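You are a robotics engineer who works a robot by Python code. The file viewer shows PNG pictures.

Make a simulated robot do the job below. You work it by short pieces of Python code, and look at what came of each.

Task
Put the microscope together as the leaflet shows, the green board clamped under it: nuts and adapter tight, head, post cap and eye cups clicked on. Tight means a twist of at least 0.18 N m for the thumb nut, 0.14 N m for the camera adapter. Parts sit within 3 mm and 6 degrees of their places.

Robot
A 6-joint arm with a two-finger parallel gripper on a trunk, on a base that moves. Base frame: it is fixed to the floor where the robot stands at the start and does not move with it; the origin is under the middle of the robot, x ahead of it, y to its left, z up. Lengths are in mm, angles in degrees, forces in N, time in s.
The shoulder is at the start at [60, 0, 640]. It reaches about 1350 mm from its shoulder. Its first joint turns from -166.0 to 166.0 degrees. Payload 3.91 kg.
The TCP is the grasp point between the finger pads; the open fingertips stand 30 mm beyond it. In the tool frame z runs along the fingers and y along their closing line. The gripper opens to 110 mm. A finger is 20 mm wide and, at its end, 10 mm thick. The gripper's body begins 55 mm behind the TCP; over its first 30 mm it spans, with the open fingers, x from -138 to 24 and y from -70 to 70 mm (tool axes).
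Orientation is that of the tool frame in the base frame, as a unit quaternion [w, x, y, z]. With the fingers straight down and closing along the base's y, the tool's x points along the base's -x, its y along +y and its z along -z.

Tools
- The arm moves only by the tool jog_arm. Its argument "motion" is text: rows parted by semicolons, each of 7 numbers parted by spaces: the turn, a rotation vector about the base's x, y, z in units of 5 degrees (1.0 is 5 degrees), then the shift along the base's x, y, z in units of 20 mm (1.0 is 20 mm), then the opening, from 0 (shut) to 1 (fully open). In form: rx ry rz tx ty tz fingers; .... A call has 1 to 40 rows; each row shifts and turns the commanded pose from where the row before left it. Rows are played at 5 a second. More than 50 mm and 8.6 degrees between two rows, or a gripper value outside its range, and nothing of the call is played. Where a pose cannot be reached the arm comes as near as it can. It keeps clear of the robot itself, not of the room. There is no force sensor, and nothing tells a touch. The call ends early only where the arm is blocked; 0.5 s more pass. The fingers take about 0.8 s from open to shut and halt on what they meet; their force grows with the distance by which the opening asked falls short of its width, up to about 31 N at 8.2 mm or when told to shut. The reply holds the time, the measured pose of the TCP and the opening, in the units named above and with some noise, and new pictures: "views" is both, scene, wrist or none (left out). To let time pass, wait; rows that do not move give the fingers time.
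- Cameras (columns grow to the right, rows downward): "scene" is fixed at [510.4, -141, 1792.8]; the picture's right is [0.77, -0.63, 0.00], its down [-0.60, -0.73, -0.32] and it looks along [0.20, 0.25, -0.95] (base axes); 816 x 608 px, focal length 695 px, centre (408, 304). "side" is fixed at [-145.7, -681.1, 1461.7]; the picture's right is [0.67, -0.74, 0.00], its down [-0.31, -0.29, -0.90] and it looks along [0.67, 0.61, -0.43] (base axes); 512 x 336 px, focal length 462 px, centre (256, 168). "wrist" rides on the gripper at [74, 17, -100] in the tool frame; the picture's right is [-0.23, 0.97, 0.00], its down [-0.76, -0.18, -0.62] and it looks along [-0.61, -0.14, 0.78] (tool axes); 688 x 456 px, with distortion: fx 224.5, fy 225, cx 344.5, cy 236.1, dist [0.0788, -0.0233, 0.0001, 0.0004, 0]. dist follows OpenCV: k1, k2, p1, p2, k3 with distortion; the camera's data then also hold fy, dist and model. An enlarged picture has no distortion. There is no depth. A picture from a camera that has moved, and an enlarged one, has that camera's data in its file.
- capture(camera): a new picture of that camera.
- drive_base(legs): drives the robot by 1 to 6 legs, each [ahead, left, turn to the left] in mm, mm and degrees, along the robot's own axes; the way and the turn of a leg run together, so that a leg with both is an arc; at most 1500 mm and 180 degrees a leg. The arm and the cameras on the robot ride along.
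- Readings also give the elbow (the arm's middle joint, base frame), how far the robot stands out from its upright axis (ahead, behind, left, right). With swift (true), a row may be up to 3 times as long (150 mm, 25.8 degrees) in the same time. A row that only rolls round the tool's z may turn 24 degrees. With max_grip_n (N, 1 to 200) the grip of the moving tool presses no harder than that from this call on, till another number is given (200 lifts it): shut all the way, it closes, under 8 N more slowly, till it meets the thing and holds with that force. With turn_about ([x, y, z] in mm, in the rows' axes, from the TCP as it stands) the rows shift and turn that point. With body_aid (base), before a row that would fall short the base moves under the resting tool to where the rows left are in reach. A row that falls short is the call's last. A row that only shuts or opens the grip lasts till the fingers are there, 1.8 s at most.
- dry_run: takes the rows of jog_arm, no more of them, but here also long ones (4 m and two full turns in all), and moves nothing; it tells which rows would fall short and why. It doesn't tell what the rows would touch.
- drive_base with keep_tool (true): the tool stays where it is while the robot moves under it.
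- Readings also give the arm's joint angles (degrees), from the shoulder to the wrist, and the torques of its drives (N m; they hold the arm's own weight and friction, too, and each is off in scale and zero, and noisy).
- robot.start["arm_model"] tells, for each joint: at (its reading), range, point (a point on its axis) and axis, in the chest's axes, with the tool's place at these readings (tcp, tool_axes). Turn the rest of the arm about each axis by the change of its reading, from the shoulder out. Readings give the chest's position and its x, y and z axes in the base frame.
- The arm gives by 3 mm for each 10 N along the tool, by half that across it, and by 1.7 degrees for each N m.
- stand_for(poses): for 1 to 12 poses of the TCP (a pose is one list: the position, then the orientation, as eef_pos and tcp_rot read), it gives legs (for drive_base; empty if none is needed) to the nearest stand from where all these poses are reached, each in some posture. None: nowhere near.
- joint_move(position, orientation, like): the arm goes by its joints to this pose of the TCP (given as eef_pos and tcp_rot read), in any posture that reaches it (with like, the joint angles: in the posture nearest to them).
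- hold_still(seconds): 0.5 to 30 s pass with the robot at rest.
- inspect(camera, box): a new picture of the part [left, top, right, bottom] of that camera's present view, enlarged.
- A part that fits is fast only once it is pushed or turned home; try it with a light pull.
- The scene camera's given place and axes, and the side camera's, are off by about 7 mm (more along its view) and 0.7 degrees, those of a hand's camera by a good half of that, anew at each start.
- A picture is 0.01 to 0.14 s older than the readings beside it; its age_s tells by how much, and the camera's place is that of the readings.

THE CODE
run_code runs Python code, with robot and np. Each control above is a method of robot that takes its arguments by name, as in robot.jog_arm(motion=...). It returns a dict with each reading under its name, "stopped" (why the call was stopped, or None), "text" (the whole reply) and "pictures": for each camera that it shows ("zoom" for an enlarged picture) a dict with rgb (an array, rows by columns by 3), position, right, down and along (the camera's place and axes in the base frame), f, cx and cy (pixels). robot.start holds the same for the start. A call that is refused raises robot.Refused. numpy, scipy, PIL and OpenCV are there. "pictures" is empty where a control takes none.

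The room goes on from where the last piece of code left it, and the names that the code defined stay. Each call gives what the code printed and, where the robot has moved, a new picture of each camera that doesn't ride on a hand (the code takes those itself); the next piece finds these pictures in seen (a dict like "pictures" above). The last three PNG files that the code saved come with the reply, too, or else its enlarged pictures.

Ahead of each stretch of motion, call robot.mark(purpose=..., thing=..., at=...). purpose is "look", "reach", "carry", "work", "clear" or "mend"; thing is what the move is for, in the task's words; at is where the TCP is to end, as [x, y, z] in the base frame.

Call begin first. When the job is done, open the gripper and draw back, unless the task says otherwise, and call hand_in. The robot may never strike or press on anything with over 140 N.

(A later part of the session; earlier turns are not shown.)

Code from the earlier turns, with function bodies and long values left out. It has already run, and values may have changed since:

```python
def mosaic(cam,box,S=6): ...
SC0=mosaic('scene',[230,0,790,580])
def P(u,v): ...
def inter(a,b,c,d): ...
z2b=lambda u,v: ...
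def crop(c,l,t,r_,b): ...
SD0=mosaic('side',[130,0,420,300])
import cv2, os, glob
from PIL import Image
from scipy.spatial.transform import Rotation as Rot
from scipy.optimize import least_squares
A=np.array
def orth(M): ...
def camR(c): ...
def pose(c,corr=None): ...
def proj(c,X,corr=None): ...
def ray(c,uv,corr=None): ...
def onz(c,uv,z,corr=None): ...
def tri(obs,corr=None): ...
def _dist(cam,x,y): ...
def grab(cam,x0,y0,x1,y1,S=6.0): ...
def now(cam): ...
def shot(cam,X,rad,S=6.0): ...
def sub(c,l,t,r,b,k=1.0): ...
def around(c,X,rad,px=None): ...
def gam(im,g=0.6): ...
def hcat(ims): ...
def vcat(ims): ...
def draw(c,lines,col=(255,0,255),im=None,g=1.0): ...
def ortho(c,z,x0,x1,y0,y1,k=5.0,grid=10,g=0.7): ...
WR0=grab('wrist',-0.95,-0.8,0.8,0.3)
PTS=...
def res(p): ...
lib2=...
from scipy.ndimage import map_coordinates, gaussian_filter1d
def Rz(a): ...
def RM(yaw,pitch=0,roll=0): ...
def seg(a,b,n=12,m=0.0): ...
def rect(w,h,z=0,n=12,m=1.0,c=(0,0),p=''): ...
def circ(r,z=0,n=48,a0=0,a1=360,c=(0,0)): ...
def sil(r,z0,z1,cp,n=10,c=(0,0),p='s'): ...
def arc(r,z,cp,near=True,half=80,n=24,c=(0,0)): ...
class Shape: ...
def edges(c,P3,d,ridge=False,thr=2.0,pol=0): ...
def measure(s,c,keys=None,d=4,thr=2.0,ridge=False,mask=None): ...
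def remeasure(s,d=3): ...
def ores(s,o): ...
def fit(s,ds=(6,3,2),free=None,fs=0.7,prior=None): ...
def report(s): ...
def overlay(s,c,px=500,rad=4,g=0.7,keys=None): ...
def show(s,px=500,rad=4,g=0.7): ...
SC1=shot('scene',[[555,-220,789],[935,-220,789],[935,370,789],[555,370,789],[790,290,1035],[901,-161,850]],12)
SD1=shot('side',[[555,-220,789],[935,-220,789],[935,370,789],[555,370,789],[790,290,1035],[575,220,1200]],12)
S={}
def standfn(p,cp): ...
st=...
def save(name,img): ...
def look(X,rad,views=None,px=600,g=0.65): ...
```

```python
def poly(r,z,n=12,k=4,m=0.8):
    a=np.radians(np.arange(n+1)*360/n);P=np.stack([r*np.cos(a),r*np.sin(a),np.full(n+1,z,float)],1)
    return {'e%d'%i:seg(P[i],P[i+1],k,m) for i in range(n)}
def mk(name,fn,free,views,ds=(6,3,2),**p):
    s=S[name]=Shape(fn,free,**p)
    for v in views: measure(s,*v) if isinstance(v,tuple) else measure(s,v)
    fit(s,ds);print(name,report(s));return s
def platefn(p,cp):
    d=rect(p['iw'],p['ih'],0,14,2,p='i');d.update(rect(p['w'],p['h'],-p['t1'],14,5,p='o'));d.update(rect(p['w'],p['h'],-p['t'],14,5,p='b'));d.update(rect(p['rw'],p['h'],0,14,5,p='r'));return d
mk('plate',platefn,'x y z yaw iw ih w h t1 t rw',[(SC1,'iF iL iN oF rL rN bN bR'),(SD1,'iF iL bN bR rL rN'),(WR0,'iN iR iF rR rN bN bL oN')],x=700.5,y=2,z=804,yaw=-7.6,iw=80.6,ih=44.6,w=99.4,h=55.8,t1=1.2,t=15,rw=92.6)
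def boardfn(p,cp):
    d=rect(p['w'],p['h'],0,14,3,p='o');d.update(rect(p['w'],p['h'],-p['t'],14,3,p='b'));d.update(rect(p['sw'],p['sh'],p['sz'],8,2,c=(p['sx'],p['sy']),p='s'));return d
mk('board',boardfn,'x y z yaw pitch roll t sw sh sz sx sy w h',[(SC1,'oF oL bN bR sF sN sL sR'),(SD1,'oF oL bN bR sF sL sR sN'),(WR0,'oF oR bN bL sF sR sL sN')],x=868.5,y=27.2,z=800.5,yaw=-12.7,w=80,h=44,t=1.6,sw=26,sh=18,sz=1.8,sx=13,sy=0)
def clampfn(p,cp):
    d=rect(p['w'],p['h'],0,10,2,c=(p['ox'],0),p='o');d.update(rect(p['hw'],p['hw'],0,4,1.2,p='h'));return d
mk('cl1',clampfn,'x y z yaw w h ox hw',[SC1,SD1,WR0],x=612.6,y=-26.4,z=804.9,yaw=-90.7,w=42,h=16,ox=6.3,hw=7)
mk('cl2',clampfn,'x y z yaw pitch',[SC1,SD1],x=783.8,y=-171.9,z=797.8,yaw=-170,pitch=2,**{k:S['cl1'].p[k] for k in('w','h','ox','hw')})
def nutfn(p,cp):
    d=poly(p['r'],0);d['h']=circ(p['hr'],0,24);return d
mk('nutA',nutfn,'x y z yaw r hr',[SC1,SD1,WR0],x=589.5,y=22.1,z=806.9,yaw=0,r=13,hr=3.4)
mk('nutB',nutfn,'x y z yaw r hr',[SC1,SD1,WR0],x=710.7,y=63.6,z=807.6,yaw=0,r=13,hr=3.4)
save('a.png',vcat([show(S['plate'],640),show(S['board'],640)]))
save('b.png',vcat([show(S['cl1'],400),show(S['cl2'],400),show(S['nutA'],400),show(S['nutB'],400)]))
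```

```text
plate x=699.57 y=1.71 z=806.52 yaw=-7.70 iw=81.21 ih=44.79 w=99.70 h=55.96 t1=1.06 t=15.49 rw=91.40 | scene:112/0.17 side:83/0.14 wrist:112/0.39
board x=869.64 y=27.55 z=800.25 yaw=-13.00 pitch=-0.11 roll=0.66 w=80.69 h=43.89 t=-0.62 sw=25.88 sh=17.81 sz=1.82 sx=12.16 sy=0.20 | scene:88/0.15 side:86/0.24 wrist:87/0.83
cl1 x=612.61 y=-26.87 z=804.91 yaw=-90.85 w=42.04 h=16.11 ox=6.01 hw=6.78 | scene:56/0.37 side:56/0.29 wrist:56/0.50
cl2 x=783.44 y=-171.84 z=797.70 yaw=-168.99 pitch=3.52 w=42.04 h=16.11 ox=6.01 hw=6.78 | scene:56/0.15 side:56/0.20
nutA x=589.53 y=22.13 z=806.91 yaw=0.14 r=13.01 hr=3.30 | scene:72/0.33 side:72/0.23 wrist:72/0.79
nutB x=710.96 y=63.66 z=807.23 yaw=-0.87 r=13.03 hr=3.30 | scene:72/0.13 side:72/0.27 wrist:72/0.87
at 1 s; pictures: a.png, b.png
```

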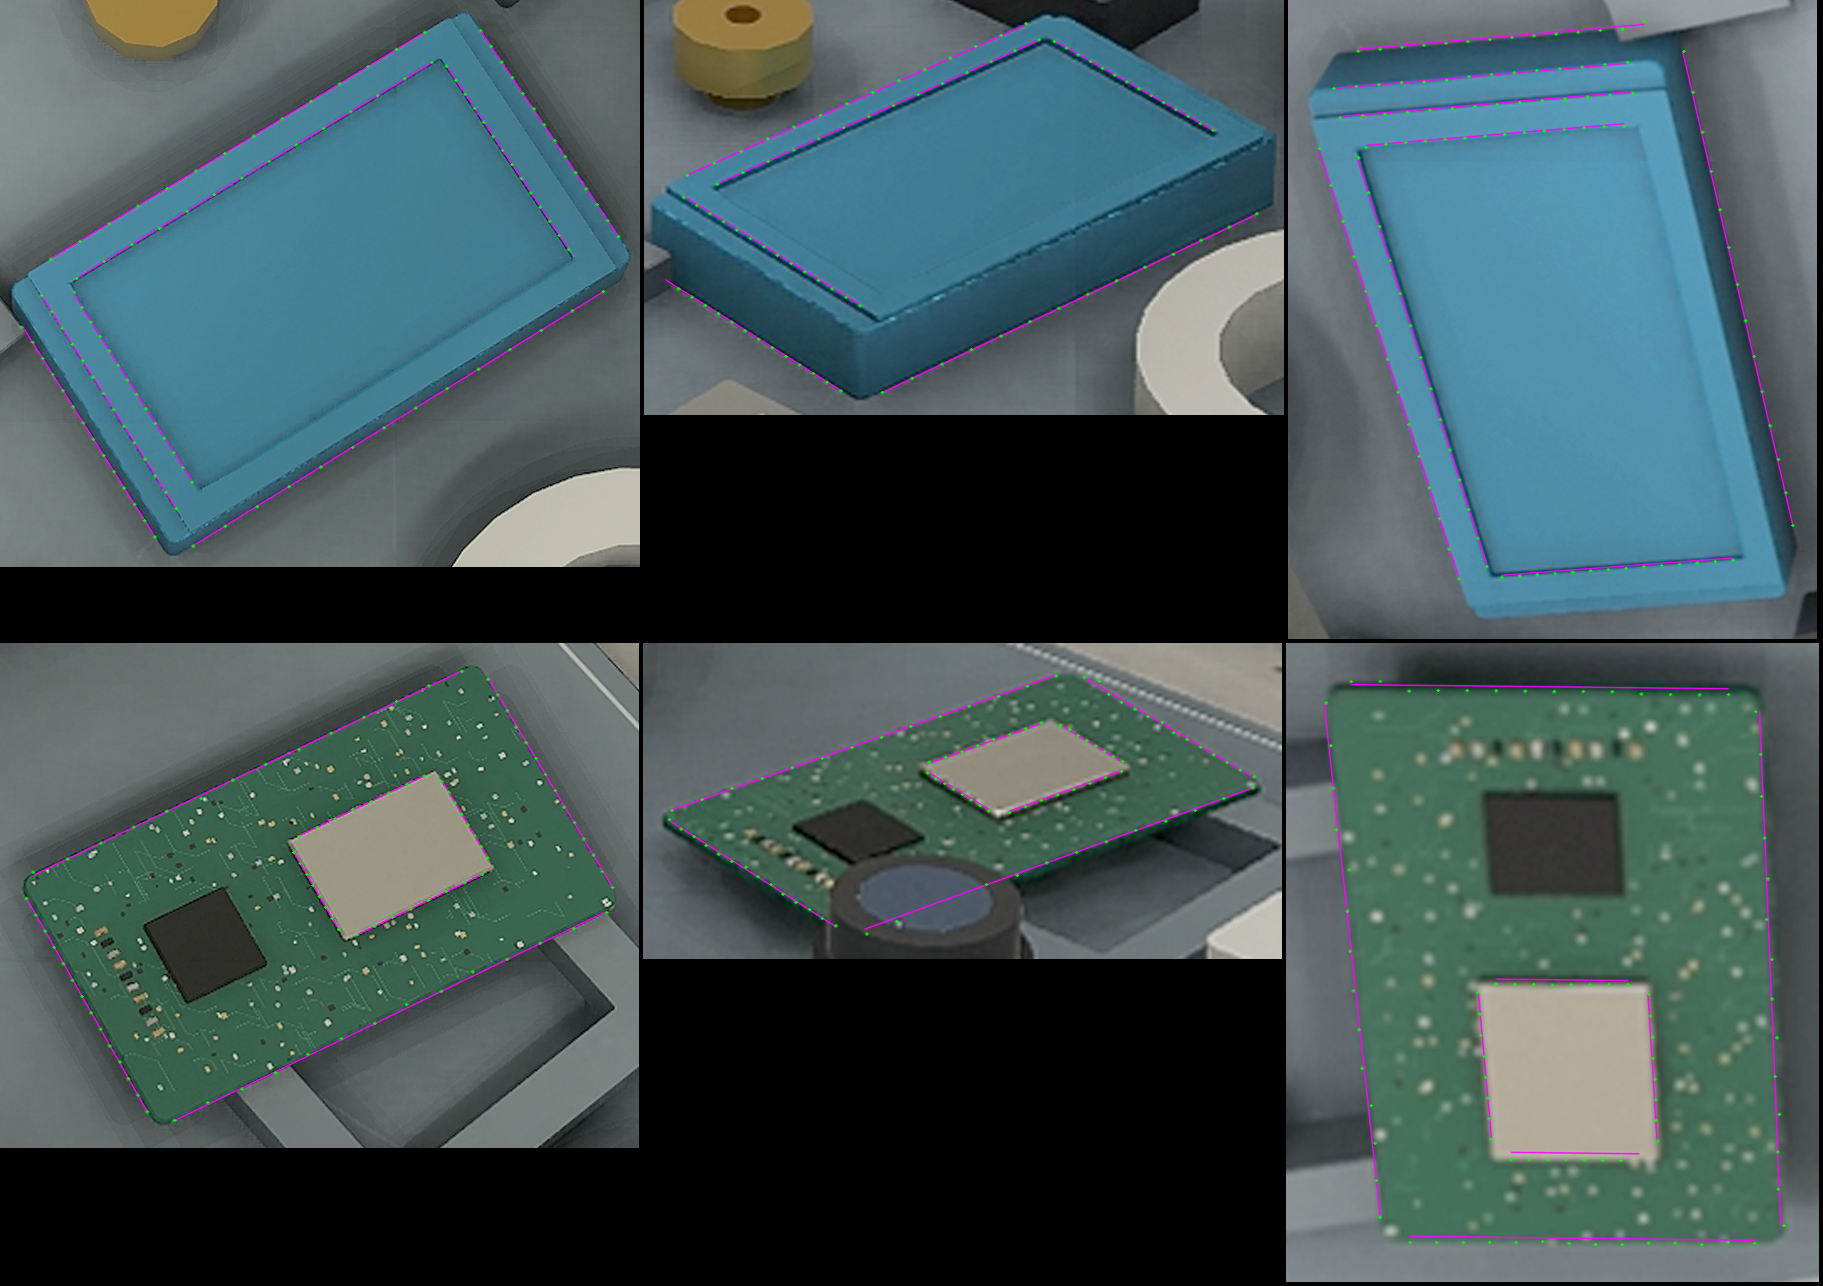

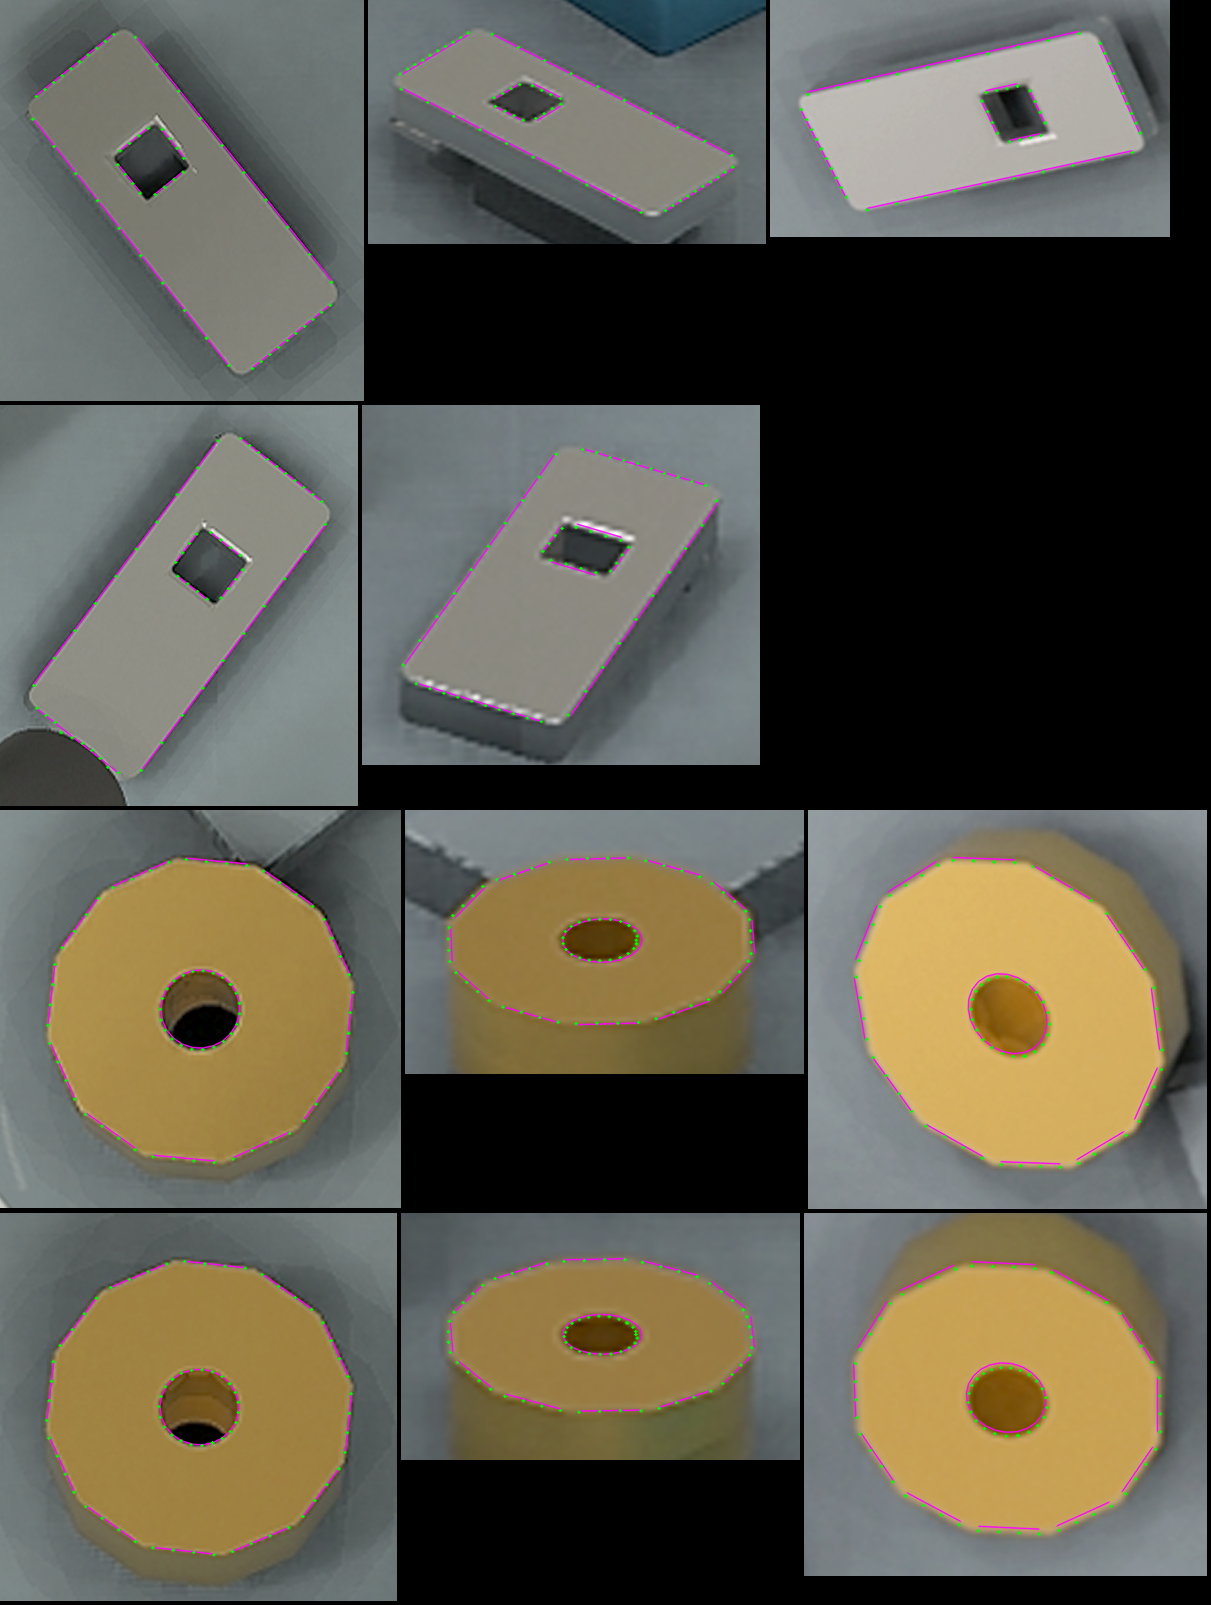

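```python
save('a.png',vcat([look([745,-94,815],100),look([872,118,835],58)]))
save('b.png',vcat([look([875,272,815],65),look([770,267,930],130)]))
save('c.png',vcat([look([775,78,800],62,px=500),look([680,120,810],62,px=500),look([870,-72,810],48,px=500)]))
```

```text
at 1 s; pictures: a.png, b.png, c.png
```

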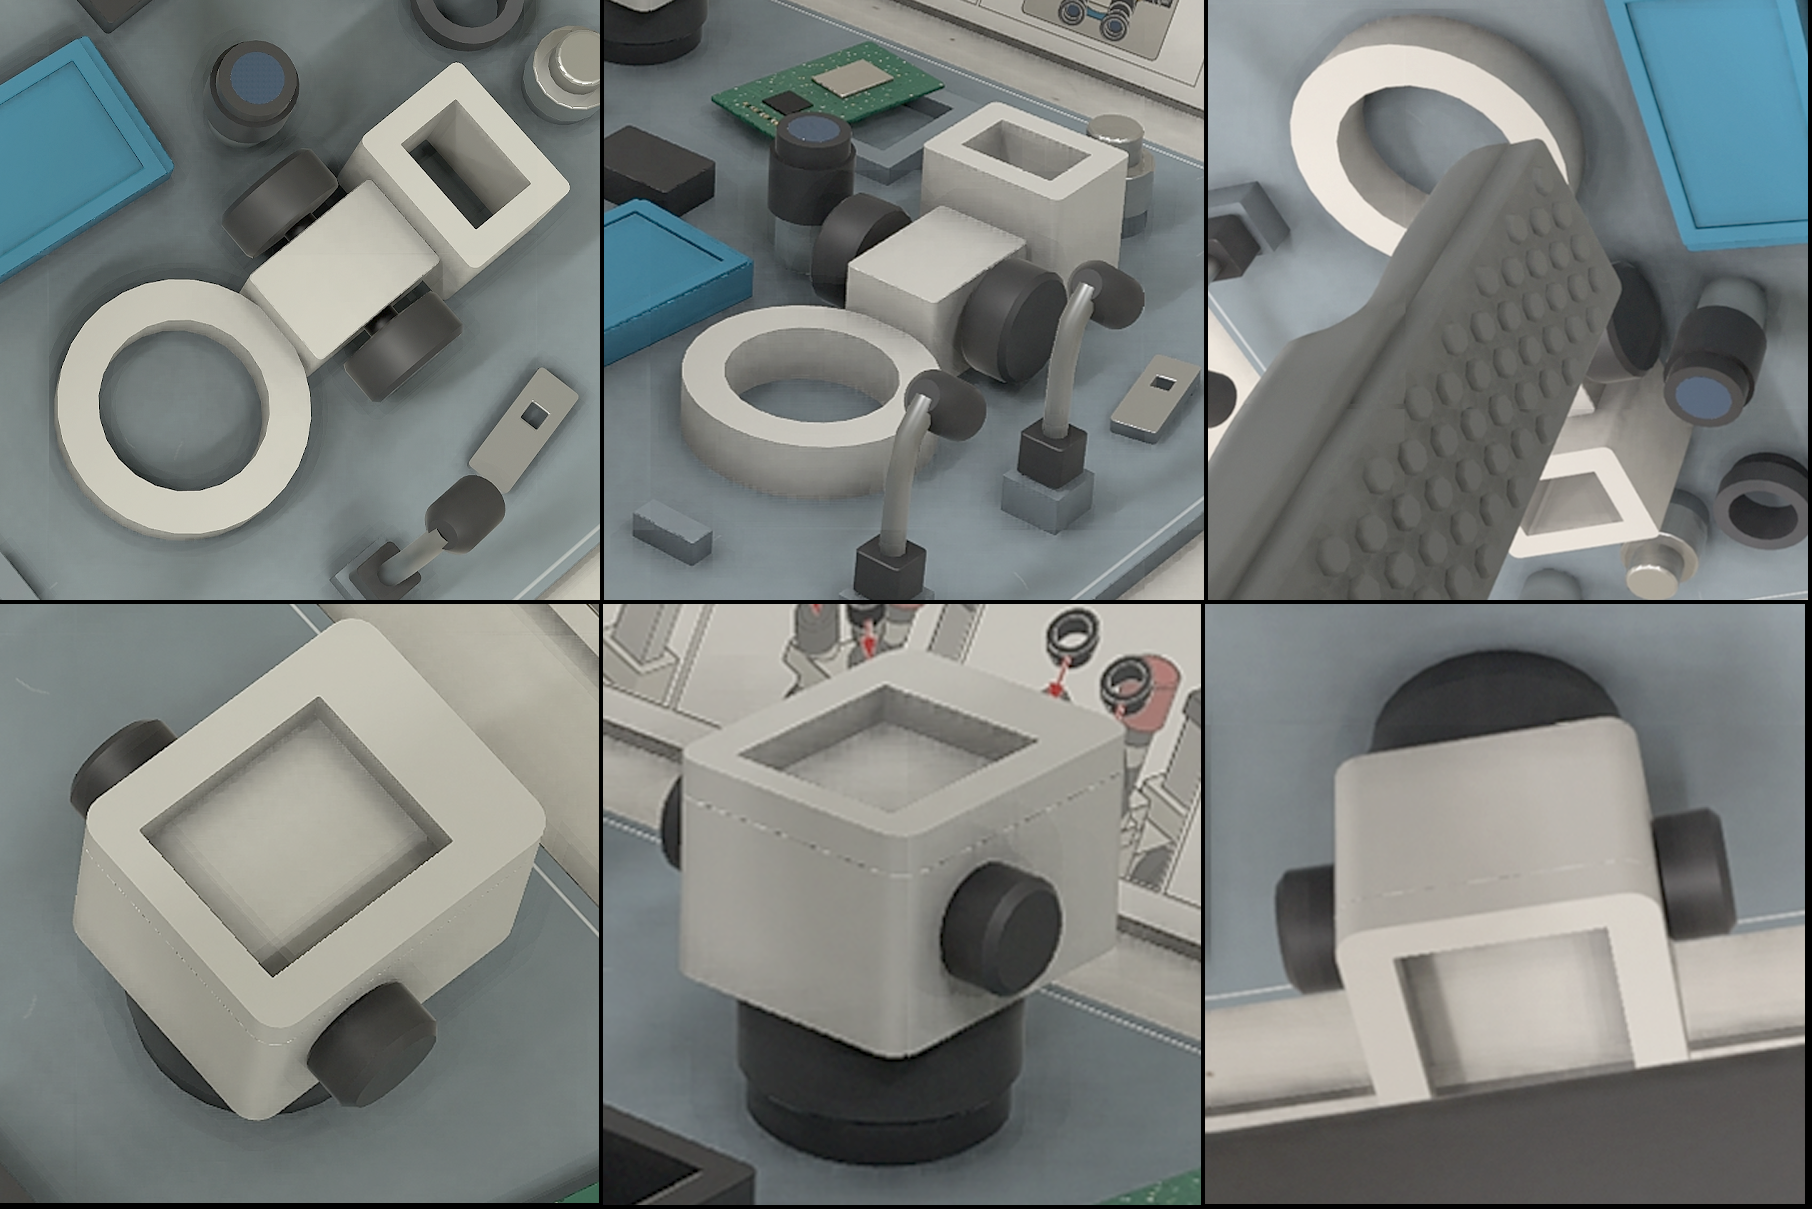

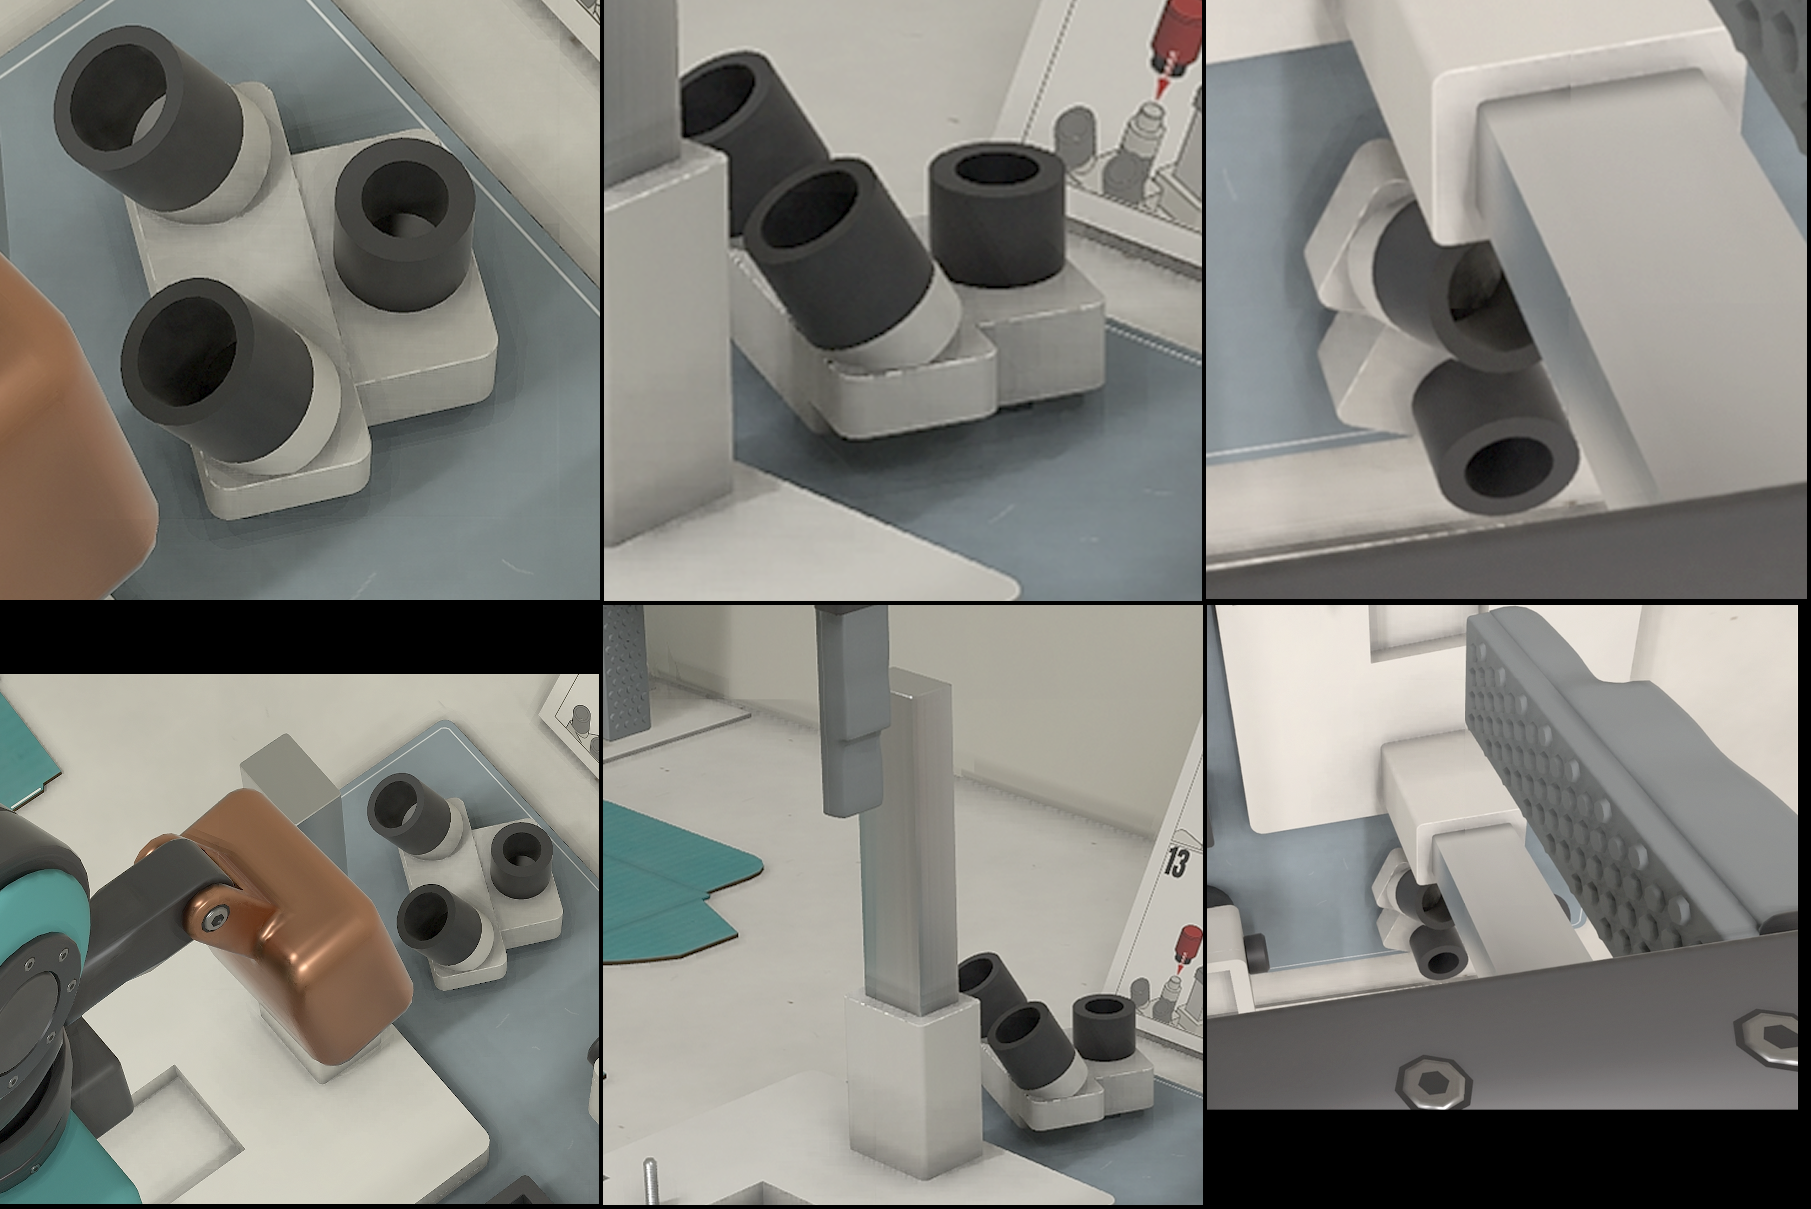

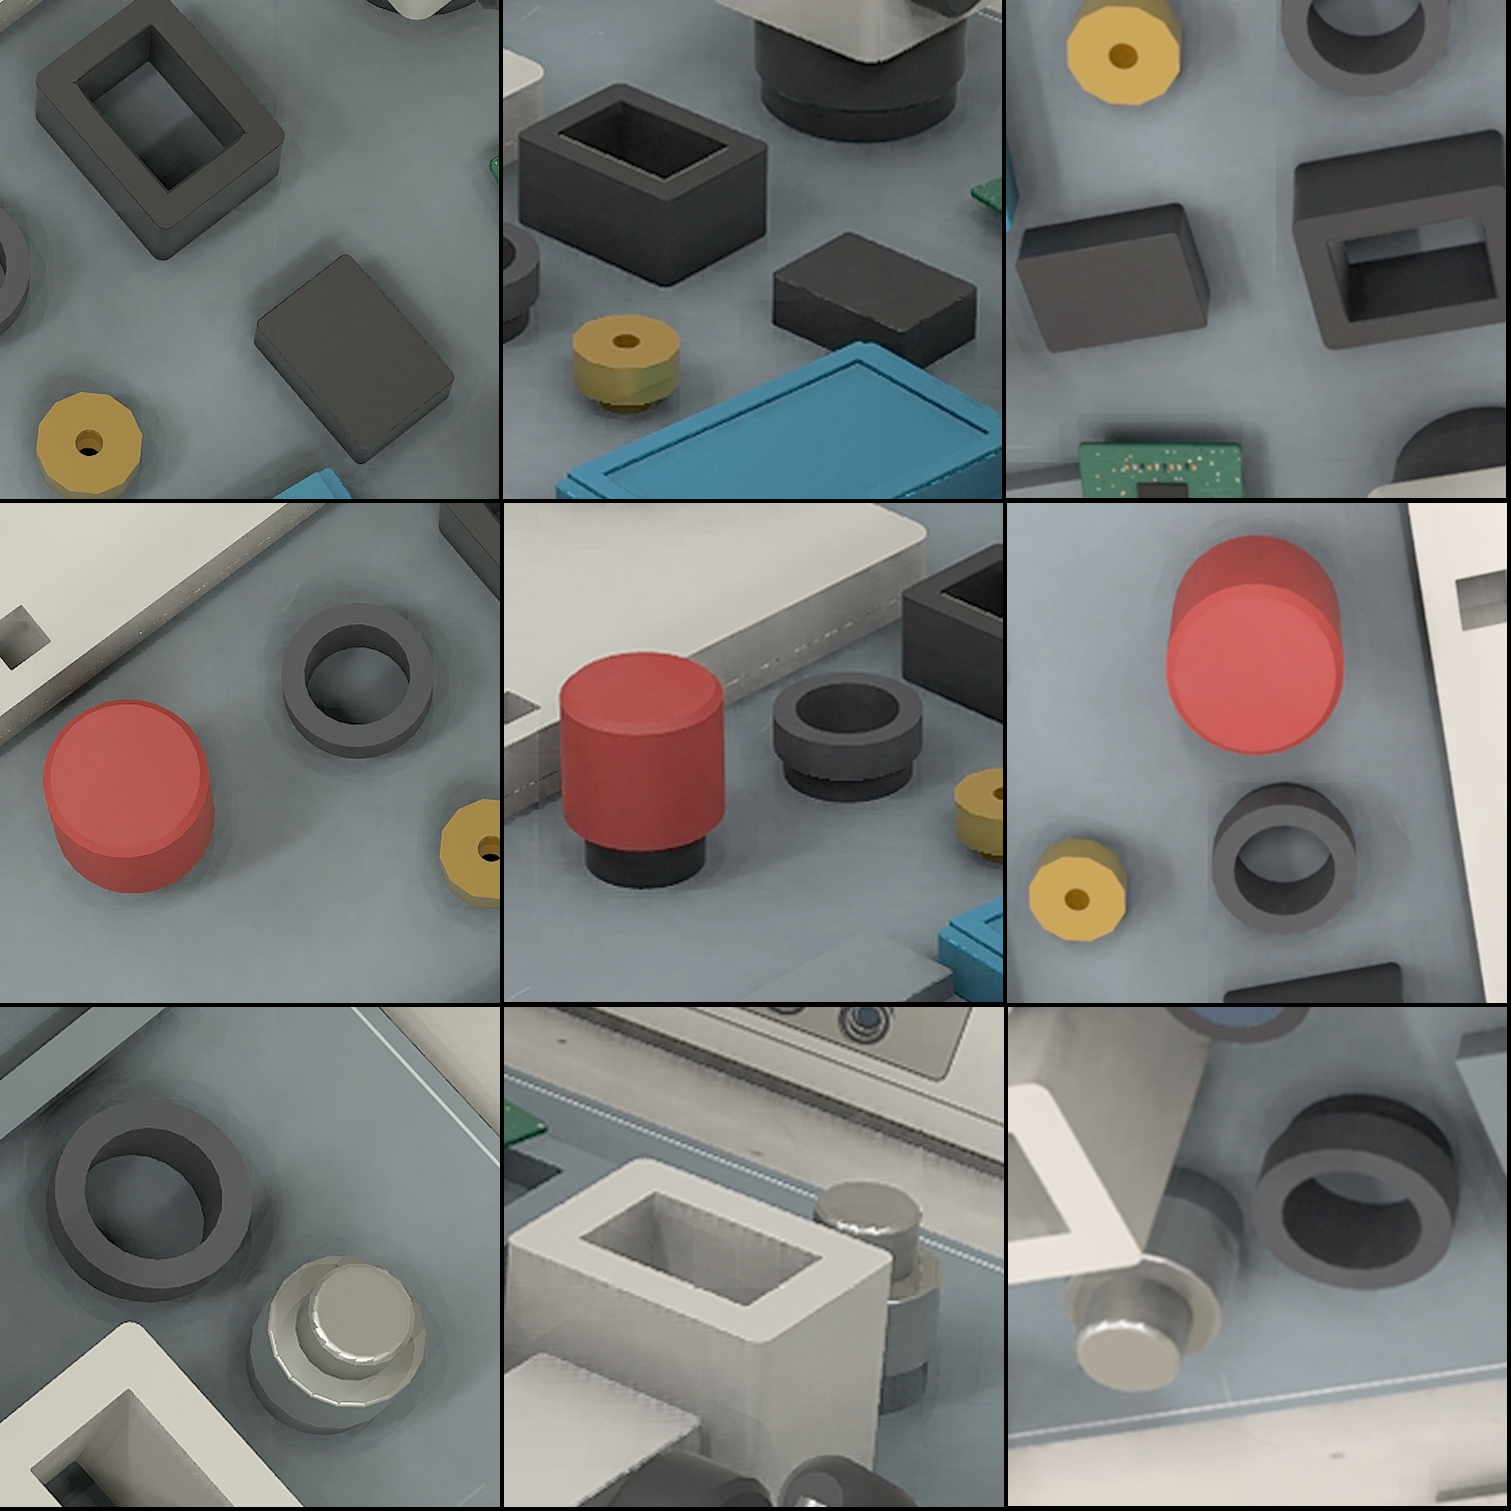

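```python
def matfn(p,cp): return rect(p['w'],p['h'],0,40,12)
s=S['mat']=Shape(matfn,'x y z yaw w h',x=745.5,y=73,z=789,yaw=-0.8,w=362,h=572)
def mz(c,lims): return None
for c,k in((SC1,'F N R L'),(SD1,'F N R'),(WR0,'N R L F')): measure(s,c,k,ridge=True,thr=6)
fit(s,(10,5,3));print(report(s))
def carfn(p,cp):
    d=rect(p['iw'],p['ih'],0,8,1.5,p='i');d.update(rect(p['w'],p['h'],0,10,4,p='o'))
    d['ri']=circ(p['ri'],p['rz'],60,c=(p['rx'],0));d['ro']=circ(p['ro'],p['rz'],50,35,325,c=(p['rx'],0));return d
c0=tri([(SC0,(1911,2239)),(SD0,(1234,1191))]);print(c0)
mk('car',carfn,'x y z yaw iw ih w h ri ro rz rx',[SC1,SD1],x=c0[0][0],y=c0[0][1],z=c0[0][2],yaw=-0.8,iw=24.6,ih=36.6,w=44,h=56,ri=28.3,ro=42,rz=-40,rx=-115,ds=(10,5,2))
def zbfn(p,cp):
    d=rect(p['iw'],p['ih'],0,8,1.5,p='i');d.update(rect(p['w'],p['h'],0,10,8,c=(p['ox'],0),p='o'))
    d.update(sil(p['r'],-p['t']+8,-p['t']+18,cp));d['b']=arc(p['r2'],-p['t'],cp,half=70);return d
mk('zb',zbfn,'x y z yaw iw ih w h ox r r2 t',[(SC1,'iF iN iL iR oF oL oN oR'),(SD1,'iF iN iL iR oF oL s0 s1 b'),(WR0,'iN iL iR oN oR oL b')],x=868,y=119.6,z=869.5,yaw=-0.8,iw=44.4,ih=38.4,w=70,h=58,ox=5,r=28,r2=26,t=80)
def boxfn(p,cp):
    d=rect(p['w'],p['h'],0,10,4,p='o');d.update(rect(p['w'],p['h'],-p['t'],10,4,p='b'))
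    if 'iw' in p:d.update(rect(p['iw'],p['ih'],0,8,1.5,p='i'))
    for k,(a,b) in dict(FL=(1,1),FR=(1,-1),NL=(-1,1),NR=(-1,-1)).items(): d['v'+k]=seg([a*p['w']/2,b*p['h']/2,0],[a*p['w']/2,b*p['h']/2,-p['t']],16,3)
    return d
mk('collar',boxfn,'x y z yaw w h t iw ih',[(SC1,'oF oL bN bR iF iN iL iR'),(SD1,'oF oL bN bR iF iN iL iR'),(WR0,'oF oR oL bN iF iN iL iR')],x=778,y=117,z=815.5,yaw=-0.8,w=40,h=52,t=26,iw=24.8,ih=36.8)
mk('cap',boxfn,'x y z yaw w h t',[(SC1,'oF oL bN bR oN oR'),(SD1,'oF oL bN oN oR'),(WR0,'oF oR bN oN')],x=777.3,y=41,z=804,yaw=-0.8,w=30,h=42,t=14)
def ringfn(p,cp):
    d={'i':circ(p['ri'],0,36),'o':arc(p['ro'],0,cp,False,90)};d.update(sil(p['ro'],-1,-7,cp,5));d['b']=arc(p['r2'],-p['t'],cp,half=50);return d
mk('cupA',ringfn,'x y z ri ro r2 t',[(SC1,'i o'),(SD1,'i o s0 s1 b'),(WR0,'i o')],x=713.5,y=119.5,z=808,ri=13.2,ro=19,r2=16,t=18)
mk('cupB',ringfn,'x y z',[(SC1,'i o'),(WR0,'i o')],x=865,y=-50.5,z=808,**{k:S['cupA'].p[k] for k in('ri','ro','r2','t')})
def epfn(p,cp):
    d={'l':circ(p['rl'],0,30),'t':arc(p['rt'],0,cp,False,70)};d.update(sil(p['r'],-12,-30,cp,8));d.update(sil(p['rb'],-p['t']+2,-p['t']+12,cp,6,p='u'));d['b']=arc(p['rb'],-p['t'],cp,half=60);d['m']=arc(p['r'],-p['tm'],cp,half=50);return d
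mk('ep2',epfn,'x y z rl rt r rb t tm',[(SC1,'l t s0 s1 m'),SD1,(WR0,'l t s0 s1')],x=901,y=-161.1,z=844.3,rl=9,rt=13,r=15,rb=11.5,t=54,tm=34)
mk('ep1',epfn,'x y z',[(SC1,'l t s0 s1 m'),(SD1,'l t s0 s1'),(WR0,'l t s0 s1')],x=777,y=-31.4,z=844,**{k:S['ep2'].p[k] for k in('rl','rt','r','rb','t','tm')})
def redfn(p,cp):
    d={'t':arc(p['r'],-2,cp,False,80),'m':arc(p['r'],-p['tm'],cp,half=70)};d.update(sil(p['r'],-5,-30,cp,8));d.update(sil(p['rb'],-p['t']+1,-p['t']+6,cp,4,p='u'));d['b']=arc(p['rb'],-p['t'],cp,half=70);return d
mk('red',redfn,'x y z r rb t tm',[(SC1,'t m s0 s1'),SD1,(WR0,'t m s0 s1')],x=647.8,y=126.9,z=838.5,r=20,rb=15,t=49,tm=35)
save('a.png',vcat([show(S['car'],600),show(S['zb'],500),show(S['mat'],640)]))
save('b.png',vcat([show(S[k],300) for k in('collar','cap','cupA','ep2','red')]))
```

```text
x=747.60 y=73.41 z=791.41 yaw=-0.88 w=365.17 h=570.68 | scene:112/0.15 side:104/0.35 wrist:85/1.20
(array([809.75048044, -96.85782474, 846.32999885]), array([0.2, 0.2]))
car x=809.63 y=-96.84 z=846.62 yaw=-0.84 iw=24.57 ih=36.55 w=44.12 h=56.06 ri=28.20 ro=41.90 rz=-35.27 rx=-116.90 | scene:182/0.11 side:178/0.13
zb x=867.73 y=119.40 z=869.46 yaw=-0.80 iw=44.66 ih=38.60 w=70.16 h=58.13 ox=5.02 r=27.50 r2=24.17 t=77.74 | scene:72/0.14 side:96/0.21 wrist:70/0.61
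collar x=777.95 y=116.79 z=816.35 yaw=-0.87 w=40.15 h=51.98 t=25.03 iw=24.73 ih=36.95 | scene:69/0.21 side:72/0.38 wrist:69/0.51
cap x=776.97 y=40.72 z=804.93 yaw=-0.87 w=29.90 h=42.11 t=13.46 | scene:55/0.17 side:49/0.37 wrist:40/0.35
cupA x=713.74 y=119.35 z=809.13 ri=13.20 ro=18.97 r2=16.23 t=18.19 | scene:58/0.14 side:94/0.16 wrist:59/0.92
cupB x=864.37 y=-50.88 z=810.28 ri=13.20 ro=18.97 r2=16.23 t=18.19 | scene:57/0.18 wrist:57/0.40
ep2 x=901.61 y=-161.37 z=843.98 rl=8.92 rt=12.84 r=14.85 rb=13.37 t=50.55 tm=34.88 | scene:81/0.27 side:100/0.21 wrist:70/0.47
ep1 x=777.39 y=-31.41 z=843.70 rl=8.92 rt=12.84 r=14.85 rb=13.37 t=50.55 tm=34.88 | scene:90/0.39 side:67/0.32 wrist:69/0.65
red x=648.40 y=126.96 z=839.45 r=19.86 rb=14.83 t=48.48 tm=34.55 | scene:64/0.37 side:96/0.18 wrist:64/0.42
at 1 s; pictures: a.png, b.png
```

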